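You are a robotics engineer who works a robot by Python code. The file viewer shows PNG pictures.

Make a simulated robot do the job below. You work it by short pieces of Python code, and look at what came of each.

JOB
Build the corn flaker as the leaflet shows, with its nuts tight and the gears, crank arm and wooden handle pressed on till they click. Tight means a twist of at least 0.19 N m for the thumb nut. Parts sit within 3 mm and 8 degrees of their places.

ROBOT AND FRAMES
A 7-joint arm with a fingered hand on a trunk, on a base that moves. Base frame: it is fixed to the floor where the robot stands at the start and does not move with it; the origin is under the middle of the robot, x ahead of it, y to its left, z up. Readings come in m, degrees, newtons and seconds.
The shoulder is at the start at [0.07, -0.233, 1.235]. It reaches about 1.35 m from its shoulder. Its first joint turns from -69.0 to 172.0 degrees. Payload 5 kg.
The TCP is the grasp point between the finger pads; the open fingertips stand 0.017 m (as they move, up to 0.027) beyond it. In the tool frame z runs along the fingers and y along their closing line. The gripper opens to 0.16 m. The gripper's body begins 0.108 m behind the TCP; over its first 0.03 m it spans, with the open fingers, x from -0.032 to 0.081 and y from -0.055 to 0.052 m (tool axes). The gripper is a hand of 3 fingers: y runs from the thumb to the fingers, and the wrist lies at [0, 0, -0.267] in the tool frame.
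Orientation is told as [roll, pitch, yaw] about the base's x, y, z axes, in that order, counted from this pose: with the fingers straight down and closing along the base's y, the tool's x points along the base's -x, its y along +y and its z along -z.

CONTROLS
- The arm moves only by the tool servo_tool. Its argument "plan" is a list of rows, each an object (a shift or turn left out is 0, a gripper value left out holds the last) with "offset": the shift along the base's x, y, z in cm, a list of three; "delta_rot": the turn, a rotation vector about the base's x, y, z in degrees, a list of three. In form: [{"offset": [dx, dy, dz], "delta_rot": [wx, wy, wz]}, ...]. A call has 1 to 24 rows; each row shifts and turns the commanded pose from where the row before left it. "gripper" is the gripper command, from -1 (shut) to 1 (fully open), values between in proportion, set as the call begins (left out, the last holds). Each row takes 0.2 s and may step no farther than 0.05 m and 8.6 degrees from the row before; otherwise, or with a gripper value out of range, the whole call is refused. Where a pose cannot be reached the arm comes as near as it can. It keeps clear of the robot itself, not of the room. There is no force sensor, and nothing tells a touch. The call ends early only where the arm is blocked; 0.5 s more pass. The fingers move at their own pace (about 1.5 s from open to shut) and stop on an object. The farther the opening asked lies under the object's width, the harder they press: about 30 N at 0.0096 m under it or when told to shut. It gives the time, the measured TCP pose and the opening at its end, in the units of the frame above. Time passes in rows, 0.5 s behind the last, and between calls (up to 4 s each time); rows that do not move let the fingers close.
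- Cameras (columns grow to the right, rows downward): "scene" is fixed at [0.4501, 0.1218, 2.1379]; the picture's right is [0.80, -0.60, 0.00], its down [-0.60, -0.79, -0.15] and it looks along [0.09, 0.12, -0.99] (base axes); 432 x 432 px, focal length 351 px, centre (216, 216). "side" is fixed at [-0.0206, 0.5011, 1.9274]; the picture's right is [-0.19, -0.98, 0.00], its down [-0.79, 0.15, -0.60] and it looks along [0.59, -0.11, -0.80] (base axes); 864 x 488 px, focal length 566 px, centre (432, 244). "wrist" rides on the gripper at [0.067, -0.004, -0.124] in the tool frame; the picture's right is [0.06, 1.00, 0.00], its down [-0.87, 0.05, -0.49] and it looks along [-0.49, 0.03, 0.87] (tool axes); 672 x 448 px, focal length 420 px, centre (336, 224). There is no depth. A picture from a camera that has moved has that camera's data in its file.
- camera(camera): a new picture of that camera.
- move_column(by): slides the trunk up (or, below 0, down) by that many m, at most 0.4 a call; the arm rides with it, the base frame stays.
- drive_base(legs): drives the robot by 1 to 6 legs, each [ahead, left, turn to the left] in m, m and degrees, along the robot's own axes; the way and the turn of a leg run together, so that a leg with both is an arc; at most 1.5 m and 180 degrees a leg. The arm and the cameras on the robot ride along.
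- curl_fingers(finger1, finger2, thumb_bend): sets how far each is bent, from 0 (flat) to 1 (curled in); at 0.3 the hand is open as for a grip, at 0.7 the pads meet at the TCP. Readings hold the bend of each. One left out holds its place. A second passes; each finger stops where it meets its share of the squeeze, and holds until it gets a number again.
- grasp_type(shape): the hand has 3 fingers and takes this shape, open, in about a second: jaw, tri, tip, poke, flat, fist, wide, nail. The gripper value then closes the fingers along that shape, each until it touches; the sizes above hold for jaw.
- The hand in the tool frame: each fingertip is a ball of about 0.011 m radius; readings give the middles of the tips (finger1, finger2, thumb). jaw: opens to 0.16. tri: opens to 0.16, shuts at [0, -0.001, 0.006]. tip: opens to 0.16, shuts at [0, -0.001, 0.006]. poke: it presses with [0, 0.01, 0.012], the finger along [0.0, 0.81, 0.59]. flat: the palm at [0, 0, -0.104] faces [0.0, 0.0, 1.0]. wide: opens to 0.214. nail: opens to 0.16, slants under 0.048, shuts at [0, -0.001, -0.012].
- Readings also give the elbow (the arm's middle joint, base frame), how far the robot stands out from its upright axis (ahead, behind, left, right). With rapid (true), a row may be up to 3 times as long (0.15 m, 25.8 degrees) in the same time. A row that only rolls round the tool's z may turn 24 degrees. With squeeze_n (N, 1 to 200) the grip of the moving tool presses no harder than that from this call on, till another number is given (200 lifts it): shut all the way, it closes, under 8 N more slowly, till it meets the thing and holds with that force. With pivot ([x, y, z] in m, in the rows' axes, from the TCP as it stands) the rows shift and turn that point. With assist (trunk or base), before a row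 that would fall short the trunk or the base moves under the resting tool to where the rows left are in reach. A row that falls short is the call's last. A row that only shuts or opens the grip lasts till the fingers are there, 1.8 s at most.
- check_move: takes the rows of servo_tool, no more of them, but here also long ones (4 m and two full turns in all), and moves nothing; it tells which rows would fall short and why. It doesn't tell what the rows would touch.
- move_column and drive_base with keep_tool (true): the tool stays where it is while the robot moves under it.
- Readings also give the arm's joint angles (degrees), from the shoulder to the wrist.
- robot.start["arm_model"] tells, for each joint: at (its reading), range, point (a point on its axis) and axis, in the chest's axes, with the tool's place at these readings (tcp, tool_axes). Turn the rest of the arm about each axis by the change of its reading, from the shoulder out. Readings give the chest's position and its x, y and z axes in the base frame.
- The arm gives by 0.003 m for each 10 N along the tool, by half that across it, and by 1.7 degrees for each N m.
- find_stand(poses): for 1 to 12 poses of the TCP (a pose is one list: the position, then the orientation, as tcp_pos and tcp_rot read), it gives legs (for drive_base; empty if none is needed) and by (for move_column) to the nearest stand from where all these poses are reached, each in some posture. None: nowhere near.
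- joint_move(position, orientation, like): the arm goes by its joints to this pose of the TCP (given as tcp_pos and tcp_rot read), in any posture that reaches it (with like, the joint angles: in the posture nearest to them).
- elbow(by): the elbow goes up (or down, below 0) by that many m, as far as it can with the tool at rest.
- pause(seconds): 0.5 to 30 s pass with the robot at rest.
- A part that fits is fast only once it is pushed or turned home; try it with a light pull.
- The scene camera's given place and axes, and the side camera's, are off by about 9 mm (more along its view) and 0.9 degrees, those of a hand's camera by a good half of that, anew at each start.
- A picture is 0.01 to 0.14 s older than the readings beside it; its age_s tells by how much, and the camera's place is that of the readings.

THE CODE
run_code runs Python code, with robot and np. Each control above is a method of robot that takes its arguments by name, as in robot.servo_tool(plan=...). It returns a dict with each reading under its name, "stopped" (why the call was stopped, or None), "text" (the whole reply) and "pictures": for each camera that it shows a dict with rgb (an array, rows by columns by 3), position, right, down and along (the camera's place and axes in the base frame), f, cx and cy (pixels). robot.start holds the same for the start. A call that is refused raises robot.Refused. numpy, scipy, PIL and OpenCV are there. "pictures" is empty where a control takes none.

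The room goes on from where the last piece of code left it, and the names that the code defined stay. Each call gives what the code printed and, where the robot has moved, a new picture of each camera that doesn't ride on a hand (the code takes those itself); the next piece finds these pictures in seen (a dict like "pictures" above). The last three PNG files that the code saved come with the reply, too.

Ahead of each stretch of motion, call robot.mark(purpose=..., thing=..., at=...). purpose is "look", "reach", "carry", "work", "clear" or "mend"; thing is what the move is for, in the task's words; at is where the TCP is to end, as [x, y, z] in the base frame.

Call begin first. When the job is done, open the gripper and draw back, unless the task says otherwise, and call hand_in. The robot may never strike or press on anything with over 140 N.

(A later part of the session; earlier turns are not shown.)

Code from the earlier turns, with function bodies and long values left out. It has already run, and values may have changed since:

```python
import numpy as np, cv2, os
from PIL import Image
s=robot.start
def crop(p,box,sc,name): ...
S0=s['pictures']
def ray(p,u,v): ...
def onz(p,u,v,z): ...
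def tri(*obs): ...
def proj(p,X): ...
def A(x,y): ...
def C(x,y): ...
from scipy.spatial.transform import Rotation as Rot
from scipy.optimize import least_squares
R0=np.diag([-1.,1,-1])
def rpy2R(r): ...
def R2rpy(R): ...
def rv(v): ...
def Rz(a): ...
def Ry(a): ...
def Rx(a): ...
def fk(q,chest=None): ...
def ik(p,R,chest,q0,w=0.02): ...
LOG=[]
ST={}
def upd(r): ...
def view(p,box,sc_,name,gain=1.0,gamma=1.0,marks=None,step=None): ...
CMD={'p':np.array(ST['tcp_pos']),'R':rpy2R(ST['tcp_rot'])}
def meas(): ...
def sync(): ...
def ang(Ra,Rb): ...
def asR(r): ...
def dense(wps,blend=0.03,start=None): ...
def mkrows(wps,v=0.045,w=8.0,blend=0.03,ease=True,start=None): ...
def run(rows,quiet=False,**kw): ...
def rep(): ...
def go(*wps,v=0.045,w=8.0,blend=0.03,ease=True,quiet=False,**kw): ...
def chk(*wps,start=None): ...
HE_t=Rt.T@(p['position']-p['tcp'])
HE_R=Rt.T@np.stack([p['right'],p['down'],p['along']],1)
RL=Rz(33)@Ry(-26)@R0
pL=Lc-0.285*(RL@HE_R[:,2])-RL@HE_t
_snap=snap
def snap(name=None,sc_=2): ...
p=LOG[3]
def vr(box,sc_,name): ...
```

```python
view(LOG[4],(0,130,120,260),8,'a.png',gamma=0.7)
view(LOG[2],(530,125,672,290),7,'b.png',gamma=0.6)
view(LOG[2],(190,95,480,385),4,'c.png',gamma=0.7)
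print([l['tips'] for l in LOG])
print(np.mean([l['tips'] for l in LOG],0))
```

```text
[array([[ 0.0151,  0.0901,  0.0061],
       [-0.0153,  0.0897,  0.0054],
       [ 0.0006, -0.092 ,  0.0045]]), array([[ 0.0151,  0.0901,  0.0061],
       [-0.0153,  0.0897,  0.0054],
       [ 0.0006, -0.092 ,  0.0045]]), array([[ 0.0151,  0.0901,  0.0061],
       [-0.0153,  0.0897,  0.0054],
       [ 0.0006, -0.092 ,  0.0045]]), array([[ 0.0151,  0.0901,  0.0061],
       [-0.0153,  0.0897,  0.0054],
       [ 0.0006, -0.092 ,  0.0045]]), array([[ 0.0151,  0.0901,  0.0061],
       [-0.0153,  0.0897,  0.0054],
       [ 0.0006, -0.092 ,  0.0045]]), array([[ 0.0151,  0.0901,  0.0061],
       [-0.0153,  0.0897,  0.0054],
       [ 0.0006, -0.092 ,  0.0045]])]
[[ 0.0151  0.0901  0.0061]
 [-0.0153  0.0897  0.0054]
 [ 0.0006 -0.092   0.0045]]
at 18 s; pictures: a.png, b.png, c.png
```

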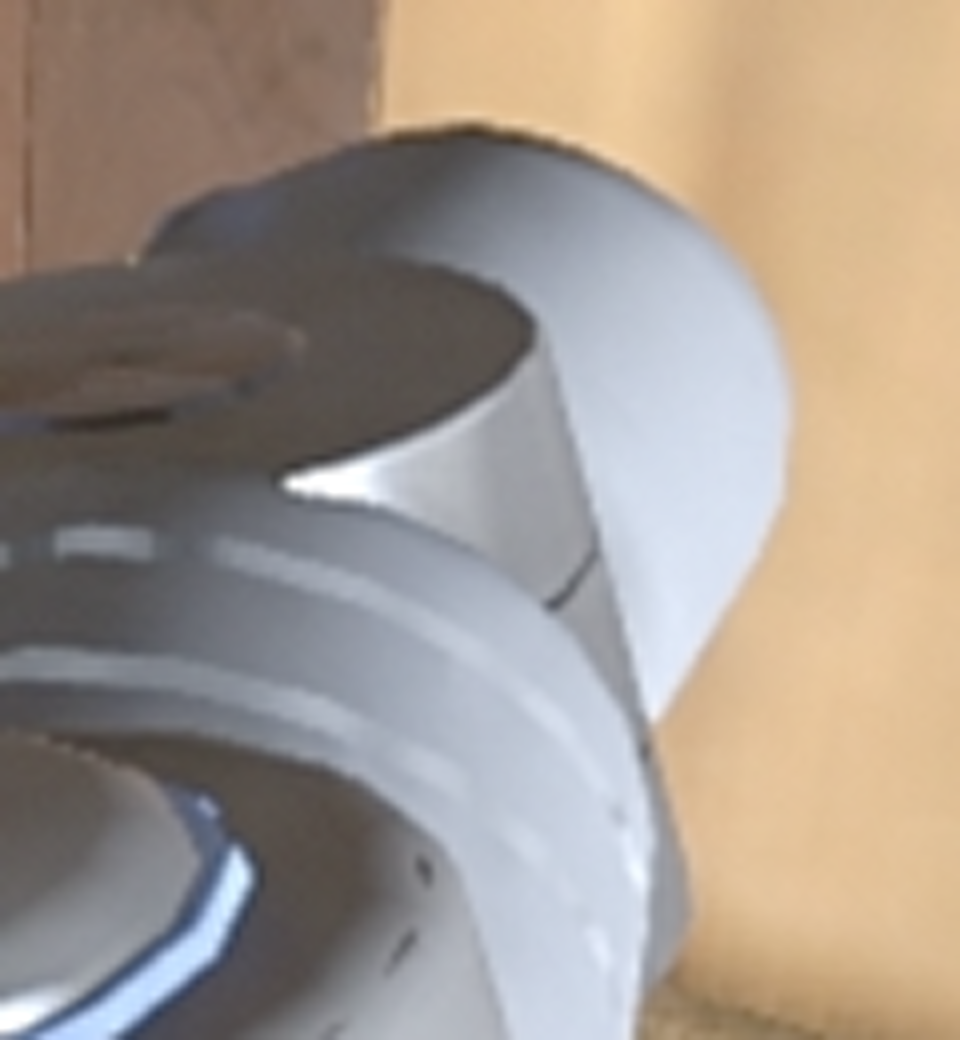

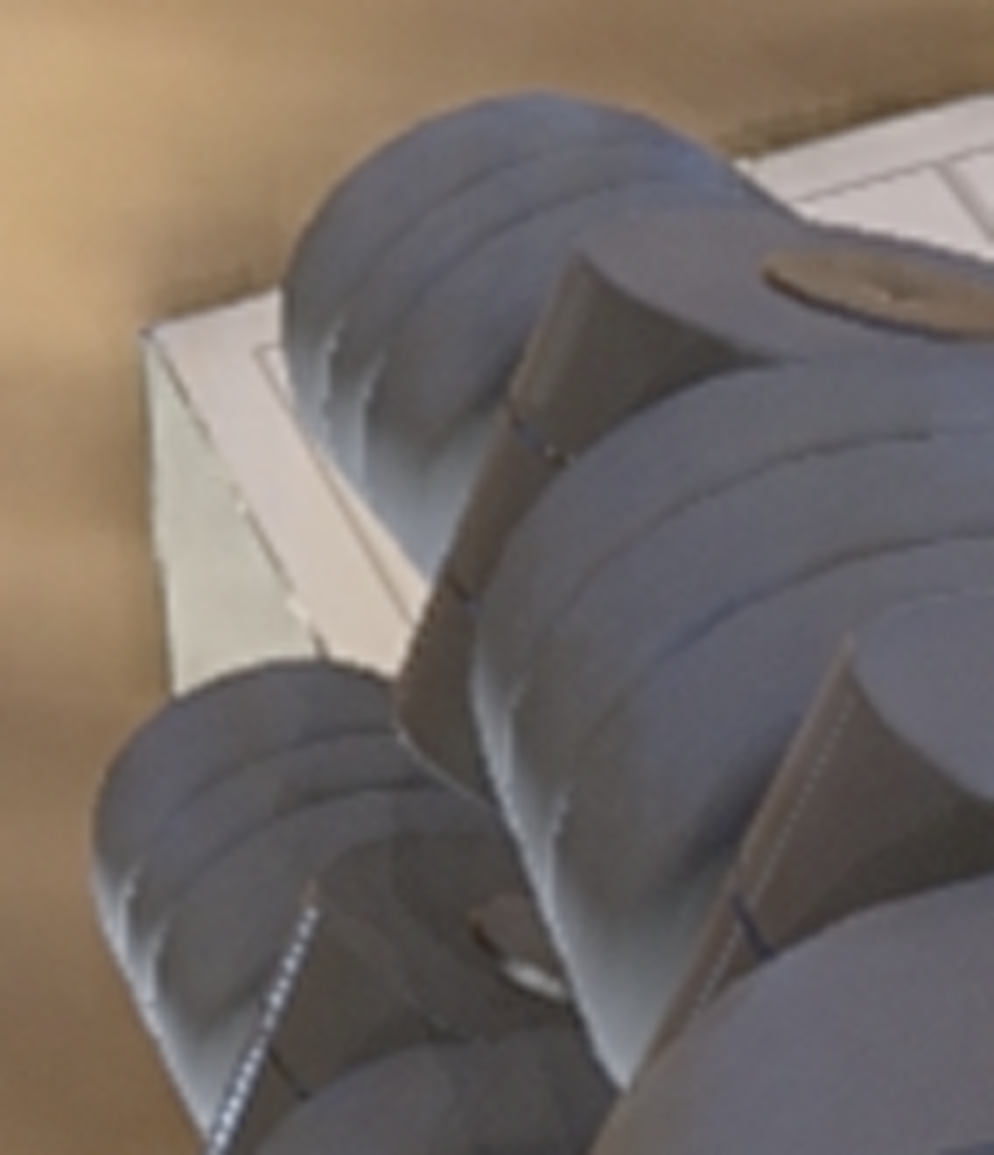

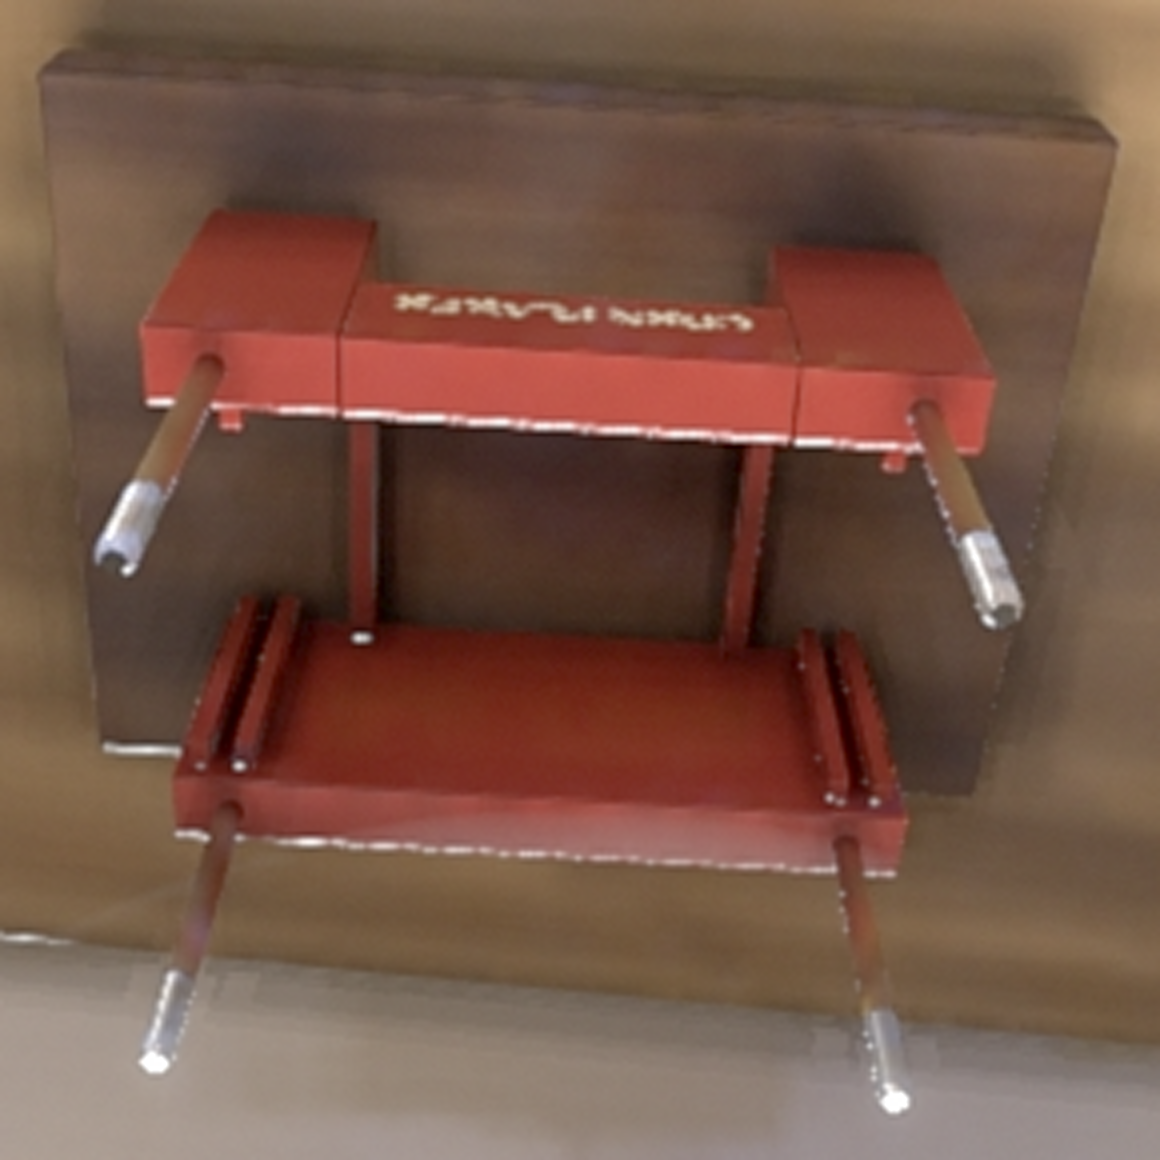

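```python
view(LOG[4],(280,30,530,200),6,'a.png',gamma=0.7)
view(LOG[4],(225,190,445,360),6,'b.png',gamma=0.7)
view(LOG[5],(280,70,580,330),4.5,'c.png',gamma=1.0)
```

```text
at 18 s; pictures: a.png, b.png, c.png
```

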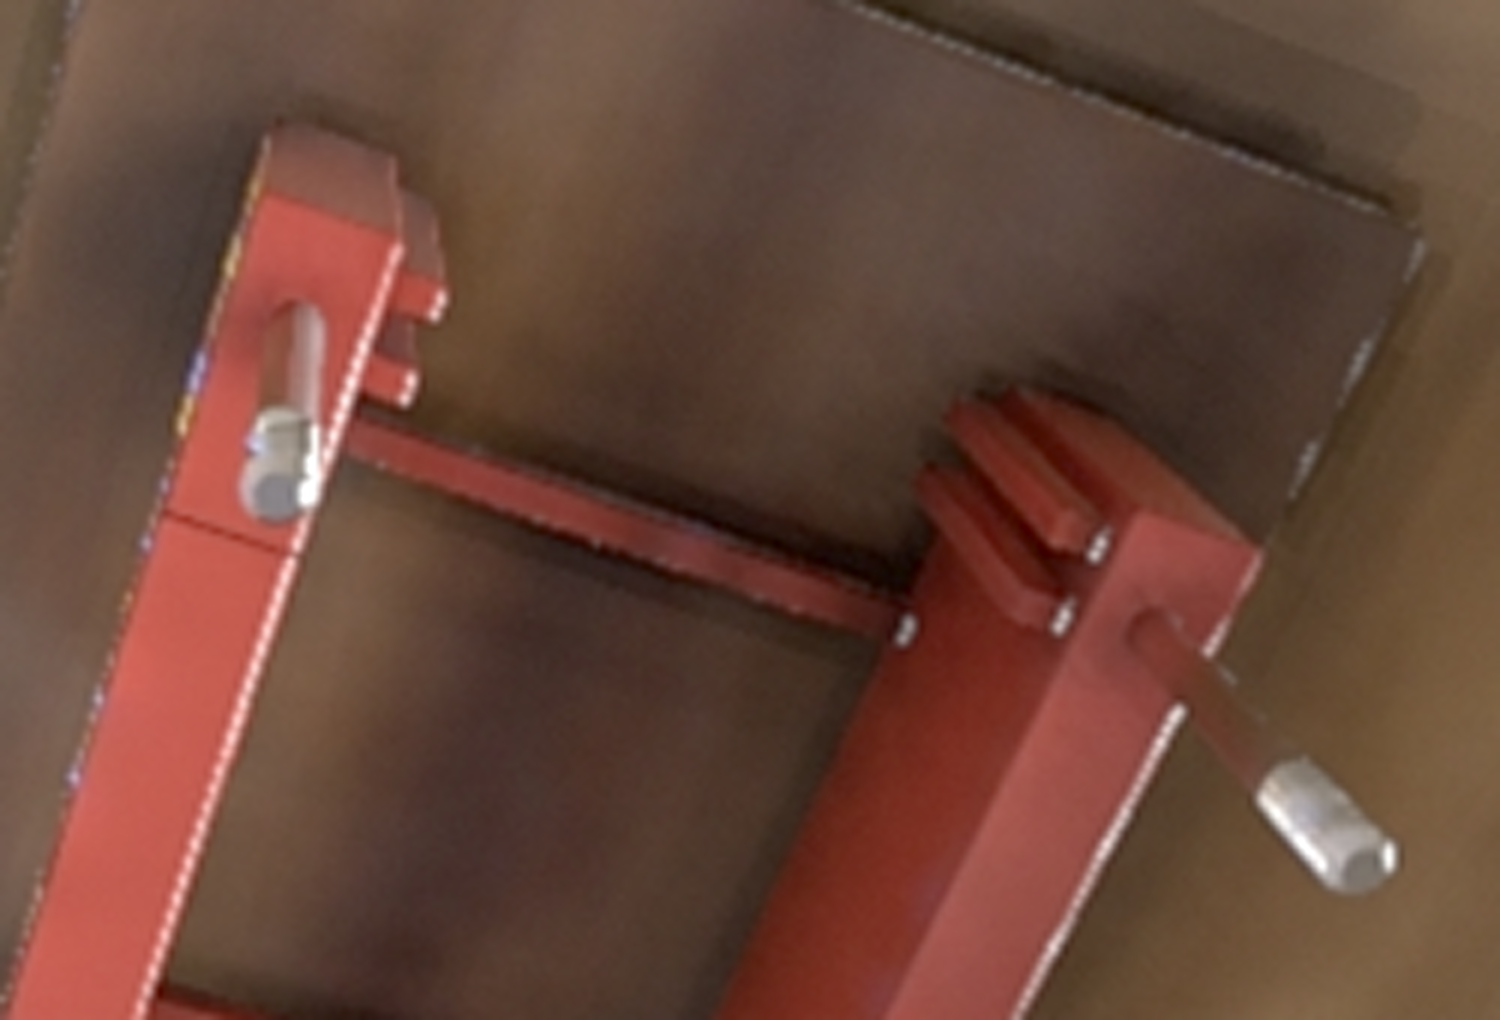

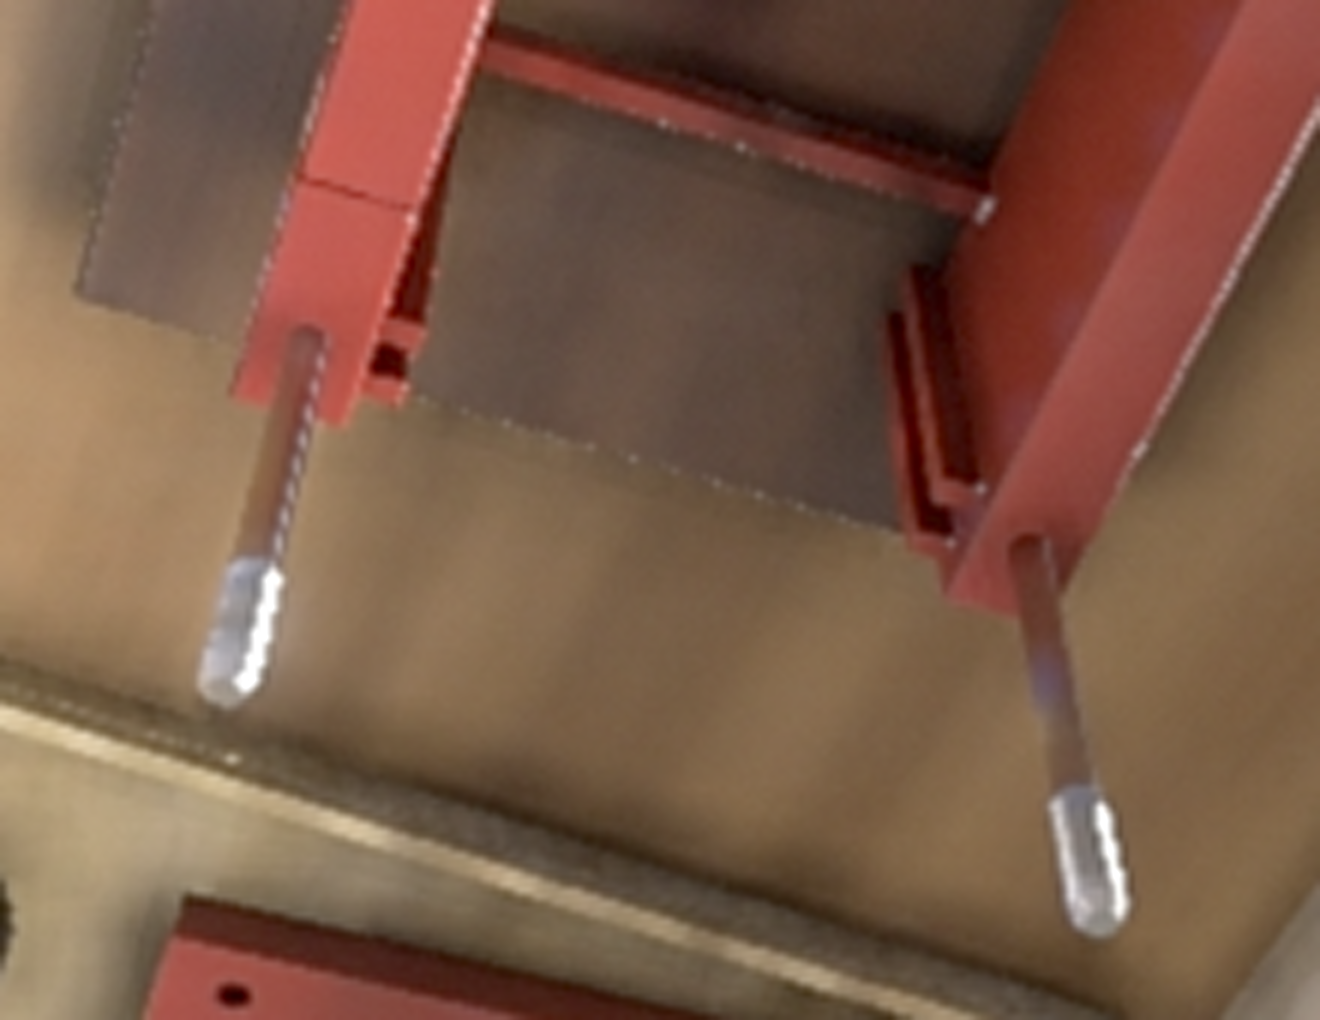

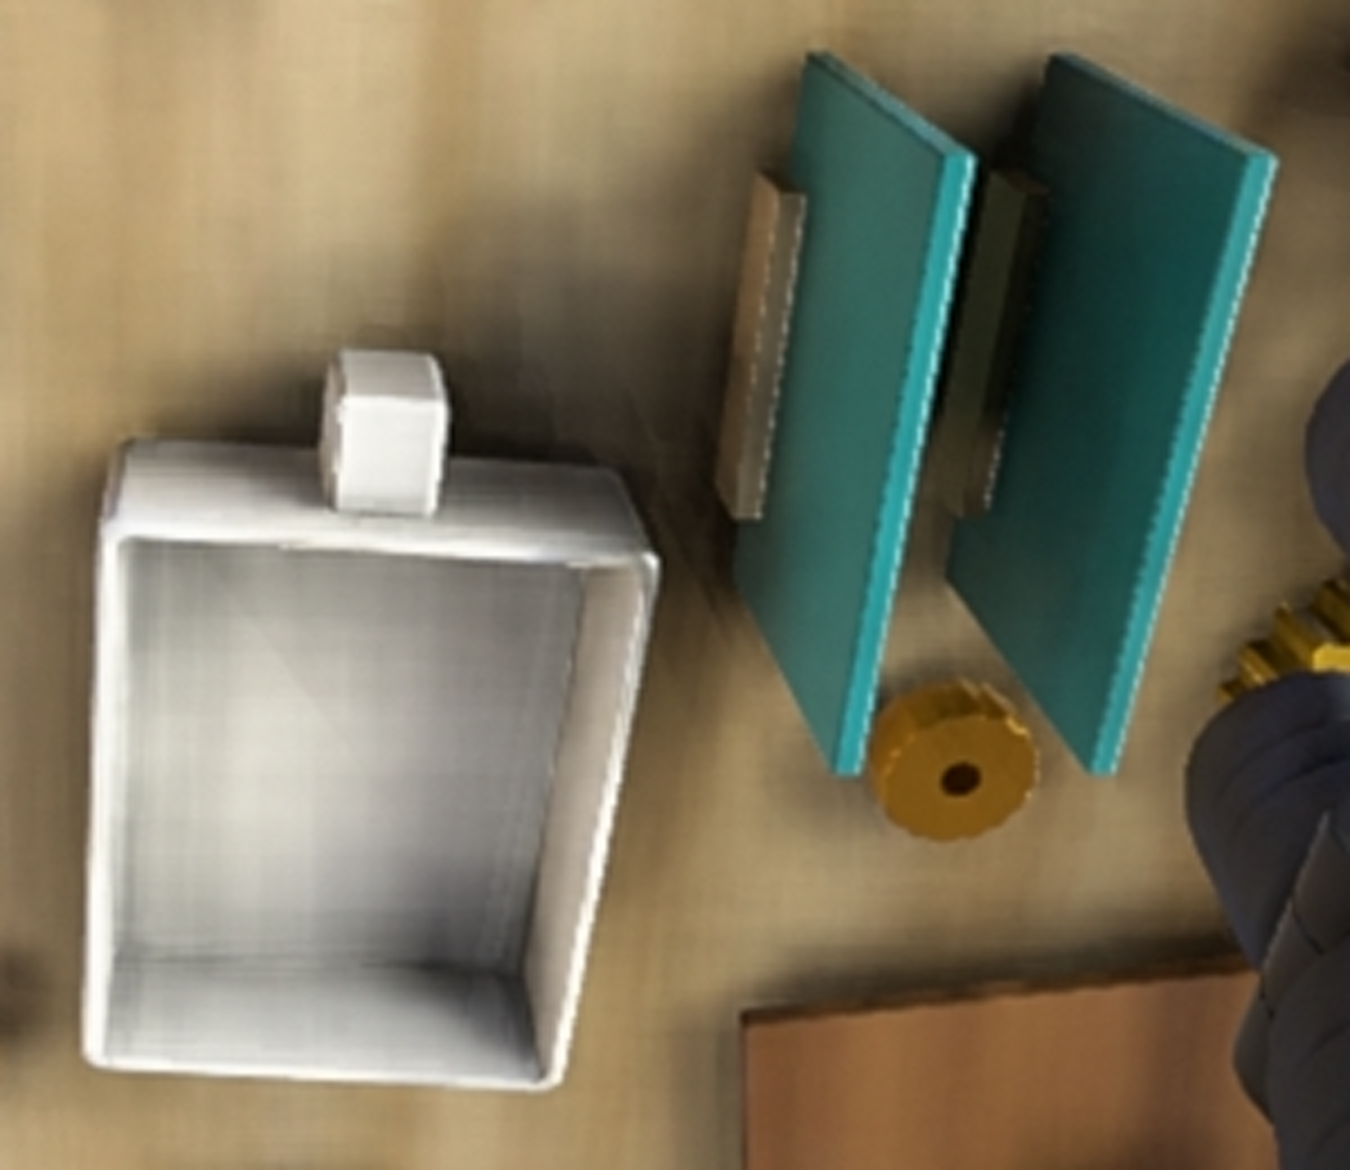

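```python
pS=dict(S0['wrist']);pS['tcp']=np.array(s['tcp_pos']);pS['rpy']=np.array(s['tcp_rot']);pS['i']='S'
IM=lambda i: pS if i=='S' else LOG[i]
OBS={}
def ob(i,org,sc_,**kw):
    for n,(x,y) in kw.items(): OBS.setdefault(n,{})[i]=(org[0]+x/sc_,org[1]+y/sc_)
ob('S',(0,0),1.5,blue=(769,299),barR_n=(777,378),barR_f=(717,519))
ob(0,(0,0),2,blue=(248,352),barR_n=(305,463),barR_f=(320,662),barB_r=(475,617),barB_l=(717,614),barM_n=(1000,444),barM_f=(962,651),yellow=(772,478),nutA=(465,84),nutB=(760,346),nutC=(875,461),plNR=(1078,427),plFR=(1052,632),crH=(880,649),lid1=(637,289),lid2=(387,332),lid3=(462,540),lid4=(682,508))
ob(0,(300,0),4,dr_bx=(77,435),dr_kx=(581,451),dr_kn=(651,3),p1r=(502,610),p1l=(937,593),p2r=(491,772),p2l=(906,758))
ob(1,(0,0),2,plNR=(595,492),plNL=(807,468),plFR=(635,689),plFL=(818,672),barM_n=(514,510),barM_f=(544,708),barB_l=(287,673),yellow=(303,541),nutB=(246,415),nutC=(398,525),crH=(466,705),lid4=(225,568),dr_bx=(50,295),dr_kx=(306,303),dr_kn=(268,84),p1r=(244,385),p1l=(462,380),p2r=(269,462),p2l=(474,457))
ob(2,(0,0),2,plFL=(159,580))
ob(2,(190,95),4,fwFR=(141,324),fwFL=(995,379),fwBR=(146,405),fwBL=(985,454),smRF=(339,337),smRB=(341,416),smLF=(800,367),smLB=(794,445),bwFR=(172,775),bwFL=(907,816),bwBL=(897,877),stFR=(116,557),stFL=(1001,611),stBR=(154,1061),stBL=(894,1101),bdFR=(39,74),bdBL=(973,795))
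ob(4,(280,30),6,fwFL=(265,190),fwBL=(404,240),smLF=(163,513),smLB=(297,555),bwFL=(1138,512),bwBL=(1263,552),stFL=(274,491),stBL=(1364,860),bdBL=(1430,228))
ob(4,(225,190),6,smRF=(299,176),smRB=(415,210),fwFR=(231,395),fwBR=(345,428),bwFR=(945,597),stFR=(229,688),stBR=(1097,916),bdFR=(78,295),plNL=(232,995))
ob(4,(0,0),2,plFL=(743,761),plNR=(490,823),plFR=(688,865),barM_n=(481,869))
ob(5,(0,0),2,plNR=(1254,20),barM_n=(1240,165),nutA=(680,713),blue=(892,875),barR_n=(1011,864),lid1=(891,594),lid2=(897,786))
ob(5,(280,70),4.5,nutB=(960,778),dr_kn=(102,516),dr_kx=(661,553),dr_bx=(561,1090),p1l=(958,157),p1r=(848,774),p2l=(1262,157),p2r=(1102,775))
TIPS=np.array([[.015,.0903,.006],[-.015,.0903,.006],[0,-.092,.0048]])
SIL=[(2,[(0+x/8,130+y/8) for x,y in [(470,125),(560,138),(650,180),(730,255),(780,350),(792,420),(785,495)]]),
     (0,[(530+x/7,125+y/7) for x,y in [(290,270),(330,195),(400,130),(470,98),(540,90),(620,105)]]),
     (1,[(530+x/7,125+y/7) for x,y in [(92,860),(97,810),(130,740),(190,690),(260,663),(330,659)]])]
def camR(p): 
    return Rot.from_matrix(np.stack([p['right'],p['down'],p['along']],1)).as_matrix()
def nomHE():
    ts=[];Rs=[]
    for p in [pS]+LOG:
        Rt=rpy2R(p['rpy']);ts.append(Rt.T@(p['position']-p['tcp']));Rs.append(Rt.T@camR(p))
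    return np.array(ts),Rot.from_matrix(np.array(Rs))
ts,Rs=nomHE();print(ts*1000);HE_t=np.median(ts,0);HE_R=Rs.mean().as_matrix();print((Rs*Rs.mean().inv()).as_rotvec(degrees=True))
def toolpose(p):
    R1=rpy2R(p['rpy']);R2=camR(p)@HE_R.T
    R=Rot.from_matrix([R1,R2]).mean().as_matrix()
    return 0.5*(p['tcp']+p['position']-R@HE_t),R
CAL={'t':HE_t.copy(),'R':HE_R.copy()}
COR={}
def BA(wsil=1.0,sp=0.0006,sr=0.12,verbose=True,names=None):
    names=[n for n in (names or OBS) if len(OBS[n])>1]
    ims=sorted({i for n in names for i in OBS[n]},key=str)
    TP={i:toolpose(IM(i)) for i in ims}
    X0=np.array([tri(*[(IM(i),*uv) for i,uv in OBS[n].items()])[0] for n in names])
    def unpack(x):
        t=HE_t+x[:3]/1000;R=rv(x[3:6])@HE_R;cams={}
        for k,i in enumerate(ims):
            c=x[8+6*k:14+6*k];pt=TP[i][0]+c[:3]/1000;Rt=rv(c[3:])@TP[i][1];cams[i]=(pt+Rt@t,Rt@R)
        return t,R,cams,X0+x[8+6*len(ims):].reshape(-1,3)/1000
    def f(x,raw=False):
        t,R,cams,X=unpack(x);res=[];lab=[]
        for j,n in enumerate(names):
            for i,uv in OBS[n].items():
                d=cams[i][1].T@(X[j]-cams[i][0]);res+= [336+420*d[0]/d[2]-uv[0],224+420*d[1]/d[2]-uv[1]];lab.append((n,i))
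        if raw: return np.array(res).reshape(-1,2),lab
        res=list(np.array(res)/0.4)
        for k,pts in SIL:
            for u,v in pts:
                d=R@np.array([(u-336)/420,(v-224)/420,1]);d/=np.linalg.norm(d);w=TIPS[k]-t
                res.append(wsil*(np.linalg.norm(w-d*(w@d))*1000-11-x[6+(k==2)])/1.0)
        res+=list(x[:3]/5)+list(x[3:6]/0.5)+list(x[6:8]/0.7)
        for k in range(len(ims)):
            c=x[8+6*k:14+6*k];res+=list(c[:3]/(sp*1000))+list(c[3:]/sr)
        return np.array(res)
    r=least_squares(f,np.zeros(8+6*len(ims)+3*len(names)),loss='soft_l1',f_scale=2)
    t,R,cams,X=unpack(r.x);e,lab=f(r.x,True)
    cov=np.linalg.inv(r.jac.T@r.jac)
    if verbose:
        print('HE corr',r.x[:8],'sd',np.sqrt(np.diag(cov))[:8],'rms',np.sqrt((e**2).mean()))
        for k,i in enumerate(ims): print(i,np.round(r.x[8+6*k:14+6*k],2))
        print([(l,np.round(v,1).tolist()) for l,v in zip(lab,e) if np.abs(v).max()>0.8])
    return t,R,cams,dict(zip(names,X))
t,R,cams,PT=BA(wsil=0)
t,R,cams,PT=BA(wsil=1)
for n,x in PT.items(): print(n,np.round(x*1000,1))
```

```text
[[  65.9196   -3.2805 -125.7911]
 [  65.927    -5.4684 -124.2949]
 [  65.3248   -3.8689 -124.5931]
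 [  65.9118   -3.4894 -124.8593]
 [  66.091    -3.793  -123.6707]
 [  65.652    -3.57   -124.2781]
 [  65.614    -2.6071 -124.8103]]
[[ 0.0272  0.0361 -0.0352]
 [-0.0402  0.0303 -0.0169]
 [-0.0273 -0.0497 -0.0315]
 [ 0.0631  0.0553  0.1114]
 [-0.0586 -0.0139 -0.0383]
 [-0.0308 -0.0776  0.0156]
 [ 0.0667  0.0193 -0.0052]]
HE corr [-2.3639  1.1663 -0.095   0.0139 -0.06   -0.0723 -0.     -0.    ] sd [0.7742 0.6401 4.9973 0.0992 0.1189 0.0942 0.7    0.7   ] rms 0.25014997447554993
0 [-0.11 -0.4   0.35  0.01  0.06  0.1 ]
1 [ 0.09 -0.09 -1.28  0.04 -0.01  0.07]
2 [ 0.15  0.44 -0.69 -0.03 -0.03  0.04]
4 [-0.35 -0.18  0.94  0.04  0.03 -0.13]
5 [ 0.34  0.07  0.29 -0.05  0.04 -0.11]
S [-0.12  0.16  0.11  0.04 -0.02  0.02]
[(('dr_kn', 0), [0.0, -0.9]), (('p1l', 1), [-0.7, -0.9])]
HE corr [-3.0965  0.7878 -0.447   0.026   0.0026 -0.0969 -0.4619  0.6873] sd [0.5227 0.557  1.0851 0.098  0.1116 0.091  0.5351 0.5872] rms 0.25199371336845006
0 [-0.24 -0.37  0.33  0.02  0.06  0.1 ]
1 [-0.11 -0.11 -1.23  0.06 -0.    0.06]
2 [-0.04  0.44 -0.68 -0.03 -0.01  0.02]
4 [-0.2  -0.25  0.92  0.03  0.02 -0.12]
5 [ 0.84  0.17  0.31 -0.07  0.03 -0.1 ]
S [-0.11  0.14  0.11  0.03 -0.02  0.02]
[(('dr_kn', 0), [0.0, -0.9]), (('p1l', 1), [-0.8, -1.0])]
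blue [ 796.5 -219.7  843.9]
barR_n [ 850.8 -200.8  847.2]
barR_f [ 978.5 -210.9  847.5]
barB_l [931.9   4.3 846.1]
barM_n [819.3 127.7 847.5]
barM_f [947.8 140.4 847.4]
yellow [847.6  23.6 842.3]
nutA [ 678.6 -116.4  845.3]
nutB [778.5   9.3 844. ]
nutC [833.3  71.4 844.7]
plNR [809.9 164.8 842.5]
plFR [935.2 189.  842.7]
crH [953.2  97.  842.9]
lid1 [756.9 -46.9 839.9]
lid2 [ 784.2 -157.2  841.7]
lid4 [869.3 -19.  839.6]
dr_bx [720.5 -47.4 862. ]
dr_kx [716.9  51.9 862.4]
dr_kn [638.3  49.3 860.8]
p1r [740.7  35.1 889.9]
p1l [732.3 116.5 890.1]
p2r [774.2  38.7 890. ]
p2l [765.6 119.9 891. ]
plNL [790.8 262.5 841.9]
plFL [916.4 287.  842. ]
fwFR [728.3 426.3 902.1]
fwFL [702.4 576.1 901.7]
fwBR [743.6 429.1 902.6]
fwBL [717.  579.1 902.8]
smRF [722.3 460.6 902.4]
smRB [737.  463.6 903.3]
smLF [708.3 541.4 902.2]
smLB [723.1 544.7 903.1]
bwFR [827.2 443.6 902. ]
bwFL [800.6 593.1 902.6]
bwBL [815.  596.1 904. ]
stFR [733.9 438.8 969.3]
stFL [711.3 565.6 969.3]
stBR [832.2 456.4 970.4]
stBL [810.6 583.4 969.9]
bdFR [708.2 389.4 840.9]
bdBL [836.3 634.4 839.3]
at 18 s; pictures: none, as the robot has not moved
```

```python
CAL['t'],CAL['R']=t,R
def setcam(p,c,Rc):
    q=dict(p);q['position']=c;q['right'],q['down'],q['along']=Rc.T;return q
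CAMS={i:setcam(IM(i),*cams[i]) for i in cams}
def cam(i):
    if i in CAMS: return CAMS[i]
    pt,Rt=toolpose(IM(i));return setcam(IM(i),pt+Rt@CAL['t'],Rt@CAL['R'])
def tcam(i):  # camera in the tool frame
    return setcam(IM(i),CAL['t'],CAL['R'])
def online(p,uv,X,dirn=(0,0,1)):
    o,d=ray(p,*uv);e=np.array(dirn,float);A_=np.stack([d,-e],1);k=np.linalg.lstsq(A_,np.array(X)-o,rcond=None)[0]
    Y=X+k[1]*e;return Y,round(float(np.linalg.norm(o+k[0]*d-Y)*1000),2)
def onplane(p,uv,X,n):
    o,d=ray(p,*uv);return o+d*((np.array(X)-o)@n)/(d@n)
def Z(org,sc_): return lambda x,y:(org[0]+x/sc_,org[1]+y/sc_)
mm=lambda x: np.round(np.array(x)*1000,1)
z5=Z((280,70),4.5)
print('floor',online(cam(5),z5(125,437),PT['dr_kn']),online(cam(5),z5(615,468),PT['dr_kx']),online(cam(5),z5(817,54),PT['p1l']),online(cam(5),z5(1062,55),PT['p2l']))
BYAW=10.14;BC=np.array([.7720,.51105,0]);RB=Rz(BYAW)
def B(u,v,z): return BC+RB@np.array([u,v,z])/1000
def toB(X): return np.round((np.array(X)-BC)@RB*1000,1)
for n in PT:
    if n[:2] in('fw','sm','bw','st','bd'): print(n,toB(PT[n]))
z2=Z((190,95),4);U=RB[:,0];V=RB[:,1]
for n,xy in dict(botR=(214,210),opR=(377,221),opL=(772,247),botL=(936,256),linR=(358,281),linL=(787,308)).items(): print(n,toB(onplane(cam(2),z2(*xy),B(-57.5,0,0),U)))
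print('board',toB(onz(cam(2),*z2(1118,144),.8405)),toB(onz(cam(2),*z2(104,750),.8405)),toB(online(cam(2),z2(72,48),PT['bdFR'])[0]))
print('rails',toB(onplane(cam(2),z2(362,638),B(42.5,0,0),U)),toB(onplane(cam(2),z2(735,655),B(42.5,0,0),U)))
za=Z((280,30),6);zb=Z((225,190),6)
print('ribs',[toB(tri((cam(2),*z2(*a)),(cam(4),*b))[0]) for a,b in [((200,765),zb(950,545)),((240,765),zb(980,490)),((838,800),za(1062,618)),((875,802),za(1098,546)),((362,638),zb(985,208))]])
for xy in [(447,290),(438,322),(417,374),(407,406)]: print('ribFL',toB(onz(cam(4),*za(*xy),.8985)))
for xy in [(428,328),(422,348),(408,382),(402,405)]: print('ribFR',toB(onz(cam(4),*zb(*xy),.8985)))
for xy in [(102,516),(661,553),(84,1064),(561,1090)]: print('drawer',mm(onz(cam(5),*z5(*xy),.8615)))
view(cam(5),(200,0,280,180),7,'a.png',gamma=0.7)
view(cam(5),(560,0,672,110),9,'b.png',gamma=0.7)
view(cam(1),(230,40,470,220),6,'c.png',gamma=0.8)
```

```text
floor (array([0.6383, 0.0493, 0.8304]), 1.04) (array([0.7169, 0.0519, 0.8296]), 1.13) (array([0.7323, 0.1165, 0.8299]), 0.75) (array([0.7656, 0.1199, 0.8314]), 0.63)
fwFR [-57.9 -75.8 902.1]
fwFL [-57.1  76.3 901.7]
fwBR [-42.4 -75.7 902.6]
fwBL [-42.2  76.6 902.8]
smRF [-57.8 -40.9 902.4]
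smRB [-42.8 -40.5 903.3]
smLF [-57.4  41.1 902.2]
smLB [-42.2  41.8 903.1]
bwFR [ 42.5 -76.1 902. ]
bwFL [ 42.6  75.8 902.6]
bwBL [ 57.3  76.2 904. ]
stFR [-50.3 -64.4 969.3]
stFL [-50.1  64.4 969.3]
stBR [ 49.6 -64.4 970.4]
stBL [ 50.7  64.4 969.9]
bdFR [ -84.2 -108.6  840.9]
bdBL [ 85.  110.1 839.3]
botR [-57.5 -75.2 840. ]
opR [-57.5 -41.2 840.4]
opL [-57.5  41.8 841.1]
botL [-57.5  76.6 840.2]
linR [-57.5 -41.  874.7]
linL [-57.5  41.5 874.8]
board [-83.9 109.6 840.5] [  84.7 -108.5  840.5] [ -84.2 -108.6  818.8]
rails [ 42.5 -43.5 847.2] [ 42.5  44.5 845.5]
ribs [array([ 41.6, -70.6, 898.4]), array([ 43.3, -62.9, 895.3]), array([ 41.4,  61.8, 899.7]), array([ 42.1,  70. , 898.5]), array([ 40.8, -43.2, 849.9])]
ribFL [-35.7  72.5 898.5]
ribFL [-35.5  69.1 898.5]
ribFL [-35.8  63.3 898.5]
ribFL [-35.7  59.8 898.5]
ribFR [-36.1 -59.6 898.5]
ribFR [-36.  -62.9 898.5]
ribFR [-36.3 -68.6 898.5]
ribFR [-36.1 -72.4 898.5]
drawer [638.   49.7 861.5]
drawer [717.1  51.9 861.5]
drawer [640.9 -50.  861.5]
drawer [720.8 -47.5 861.5]
at 18 s; pictures: a.png, b.png, c.png
```

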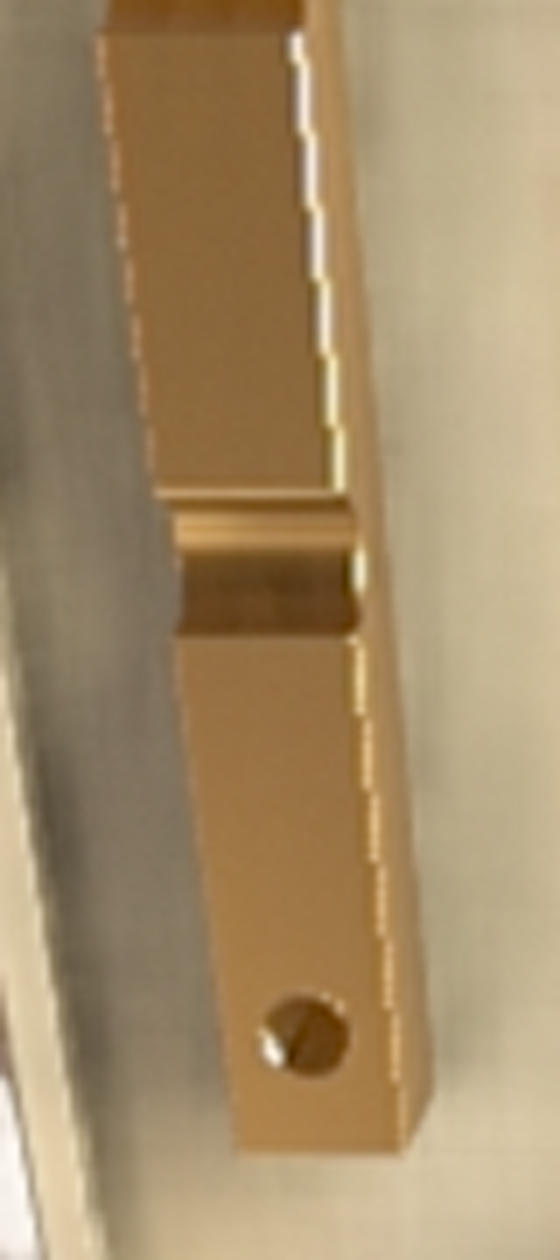

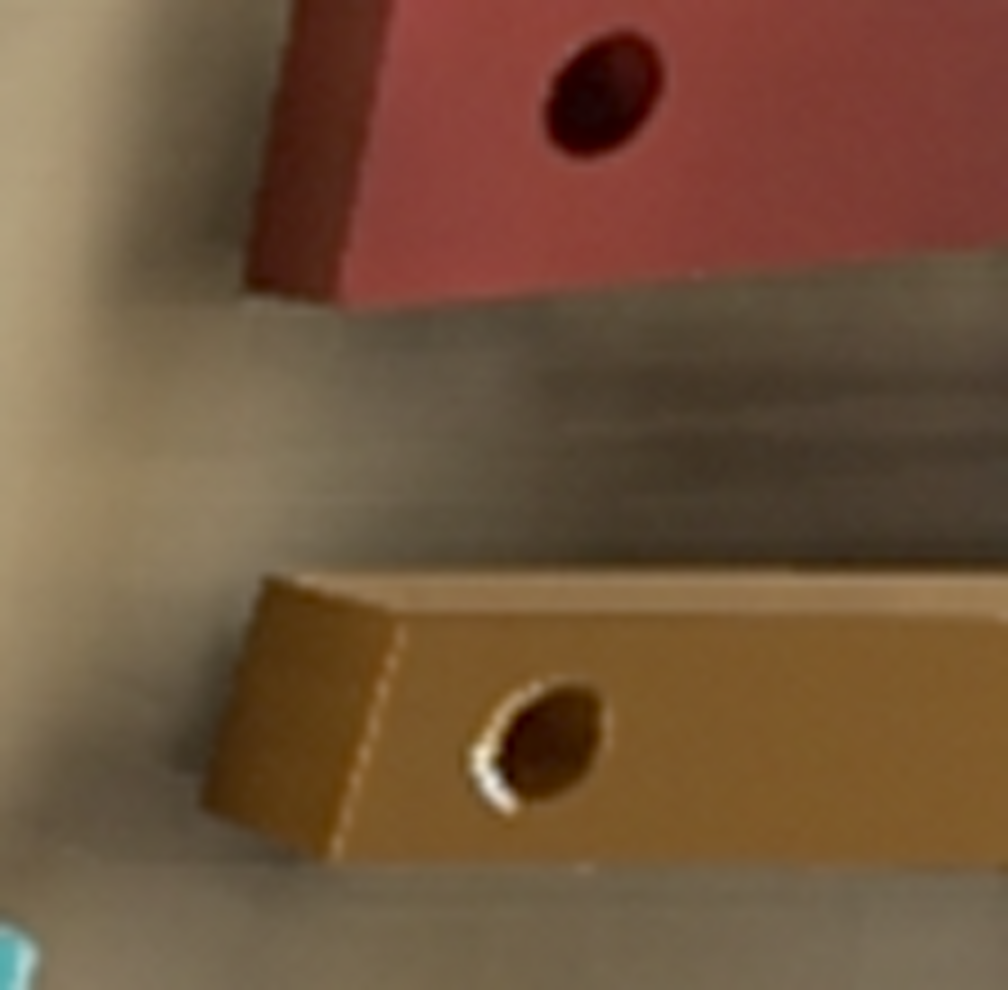

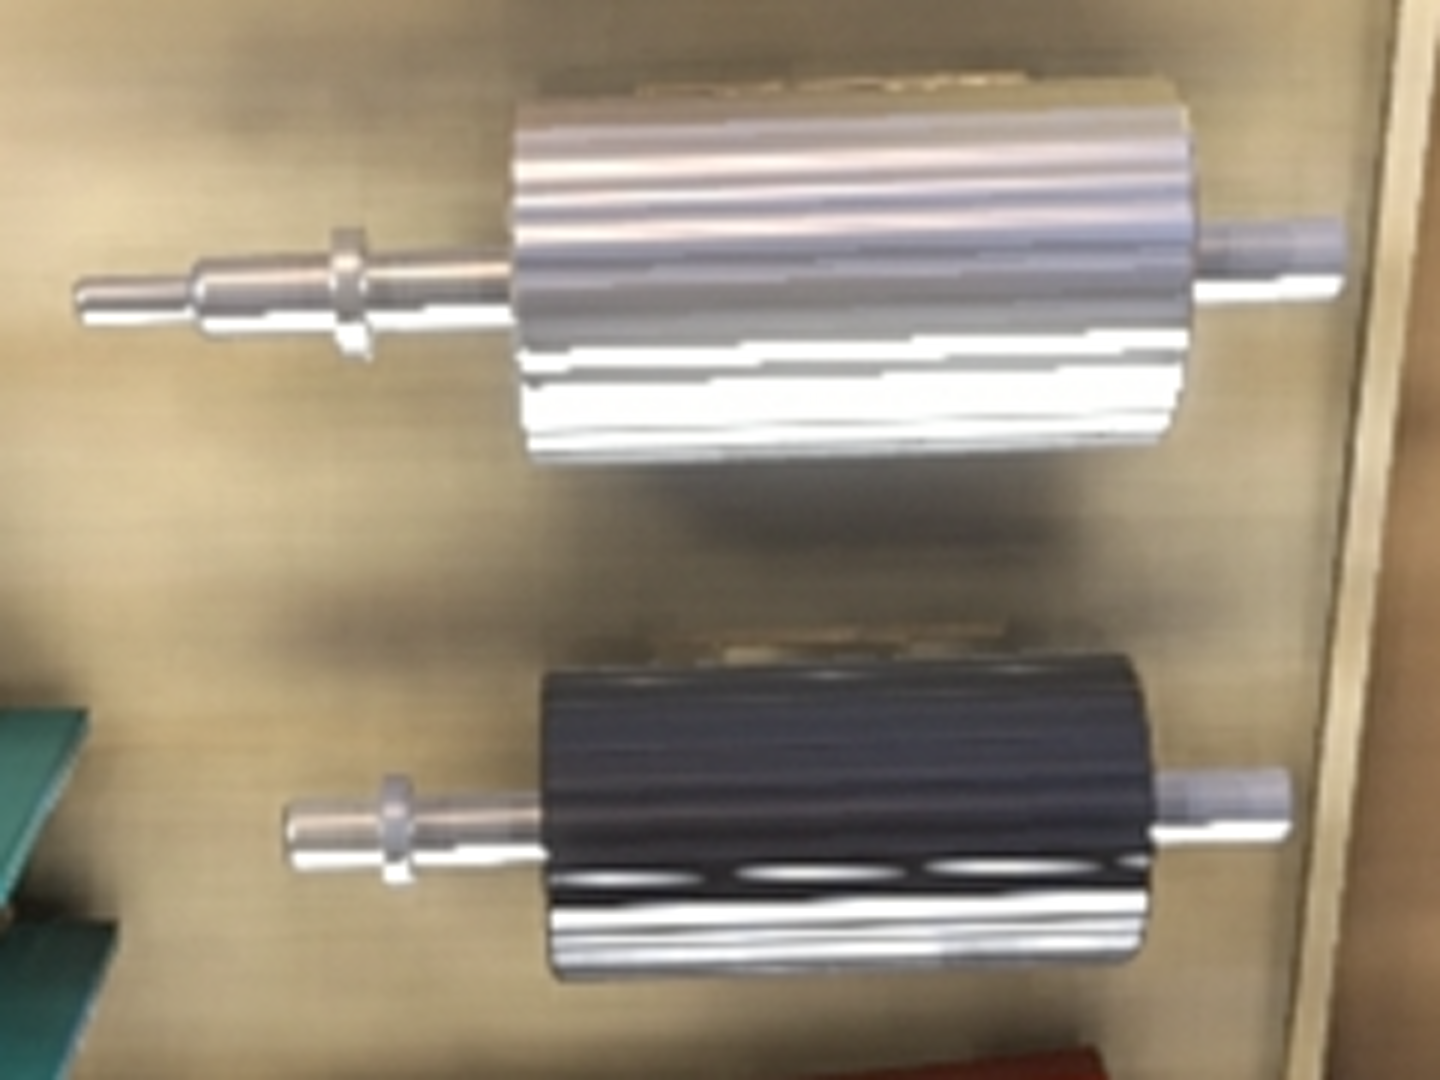

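```python
G=lambda w: float(np.clip(w/0.08-1,-1,1))
def qsnap():
    r=robot.camera(camera='wrist');p=dict(r['pictures']['wrist'])
    p['tcp']=np.array(ST['tcp_pos']);p['rpy']=np.array(ST['tcp_rot']);p['tips']=np.array(ST['fingertips']);p['i']=len(LOG);p['cmd']=(CMD['p'].copy(),CMD['R'].copy());p['q']=np.array(ST['joint angles']);p['w']=ST['grip_width']
    LOG.append(p);return p
def snap(name=None,sc_=2,**kw):
    p=qsnap();pt,Rt=toolpose(p)
    print('snap',p['i'],'pose',mm(pt),np.round(R2rpy(Rt),2),'vs cmd',mm(pt-CMD['p']),np.round(Rot.from_matrix(Rt@CMD['R'].T).as_rotvec(degrees=True),2))
    if name: view(cam(p['i']),(0,0,672,448),sc_,name,**kw)
    return p['i']
def anchor(i=-1,pose=None):
    # re-base the book-keeping of the commanded pose on what was measured
    CMD['p'],CMD['R']=pose if pose is not None else toolpose(LOG[i])
anchor(5)
pd=np.array([.6791,.003,.853])
robot.mark(purpose='reach',thing='drawer',at=pd.tolist())
go((pd+[0,0,.055],-88.1),gripper=G(.097))
snap('a.png');print(ST['fingertips'],ST['bend'])
```

```text
t 19.2 tcp [0.6792 0.0042 0.9084] [-0.1, 0.2, -88.2] err mm [0.1 1.2 0.4] deg [ 0.2   0.11 -0.1 ] w 0.1065 q [120.2, 51.2, -127.0, 115.9, -70.9, 11.0, 149.0]
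snap 6 pose [679.6   5.5 908.9] [ -0.09   0.12 -88.26] vs cmd [0.5 2.5 0.9] [ 0.12  0.1  -0.16]
[[0.0151, 0.0601, 0.0071], [-0.0151, 0.0614, 0.007], [-0.0003, -0.0648, 0.0055]] [0.45, 0.45, 0.42]
at 19 s; pictures: scene, side, a.png
```

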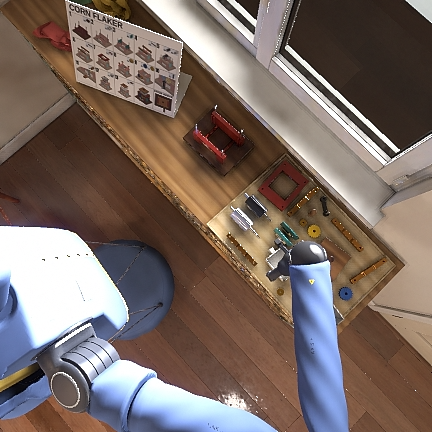

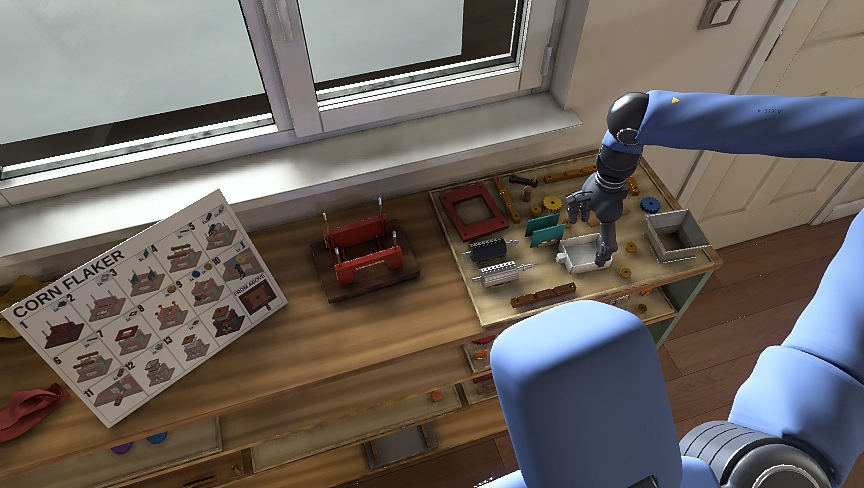

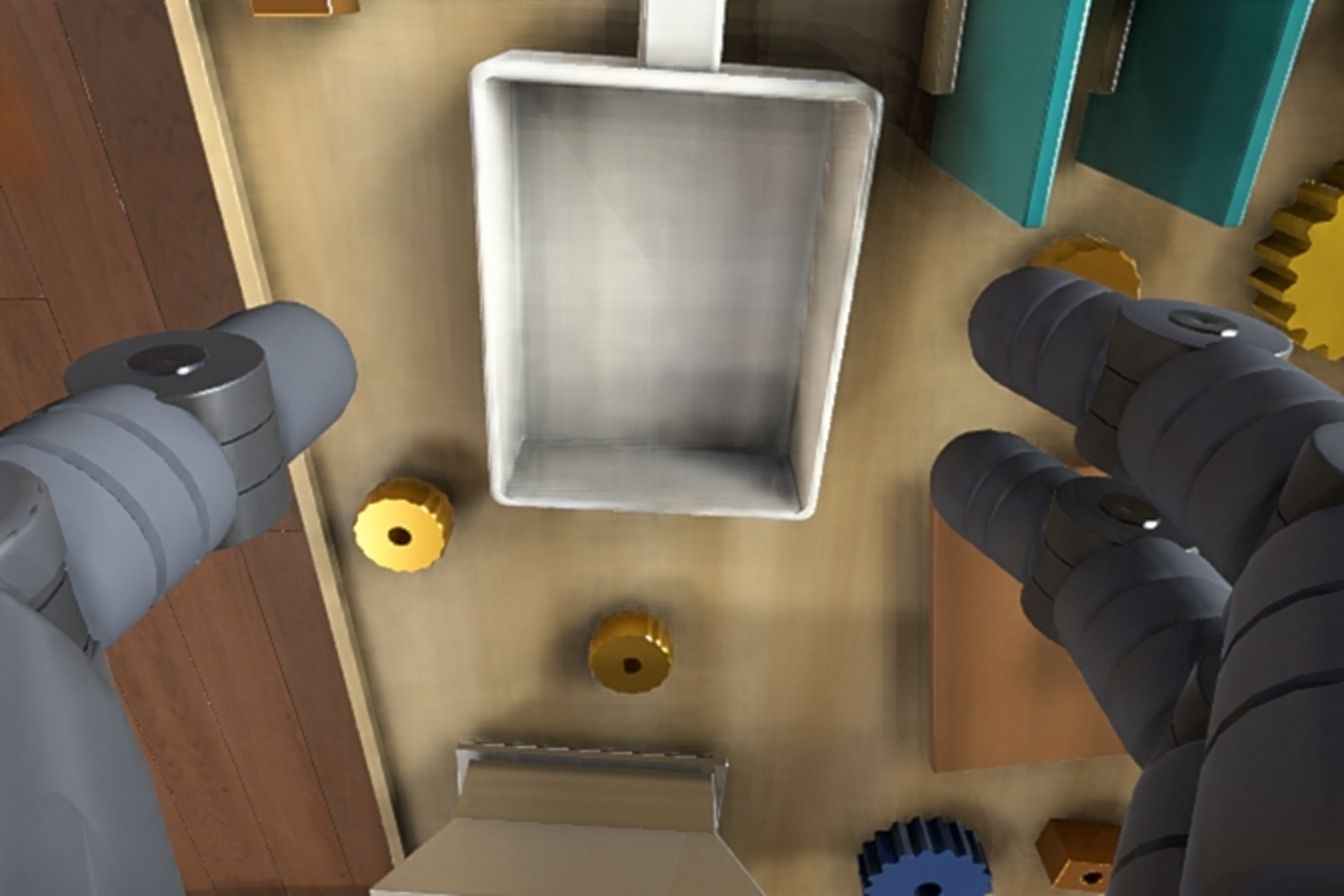

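```python
def implied(p):
    Rt=camR(p)@HE_R.T;return p['position']-Rt@HE_t
print(mm(implied(LOG[6])))
i=snap();print(mm(implied(LOG[i])))
i=snap();print(mm(implied(LOG[i])))
def loop(P): P=np.array(P);return np.r_[P,P[:1]]
DR=loop(np.array([[638,49.7,861.5],[717.1,51.9,861.5],[720.8,-47.5,861.5],[640.9,-50,861.5]])/1000)
view(cam(i),(160,0,672,300),2.8,'a.png',marks=[DR,PT['p1r'],PT['p2r'],PT['nutA']])
print(np.abs(LOG[6]['rgb'].astype(int)-LOG[i]['rgb']).mean(),cv2.phaseCorrelate(np.float32(LOG[6]['rgb'][:300,220:450,1]),np.float32(LOG[i]['rgb'][:300,220:450,1])))
```

```text
[679.9   6.6 909.5]
snap 7 pose [679.6   5.5 908.9] [ -0.09   0.12 -88.26] vs cmd [0.5 2.5 0.9] [ 0.12  0.1  -0.16]
[679.9   6.6 909.5]
snap 8 pose [679.6   5.5 908.9] [ -0.09   0.12 -88.26] vs cmd [0.5 2.5 0.9] [ 0.12  0.1  -0.16]
[679.9   6.6 909.5]
7.253308354591836 ((0.016881678153239932, 0.00023143465145381015), 0.9649870925479465)
at 19 s; pictures: a.png
```

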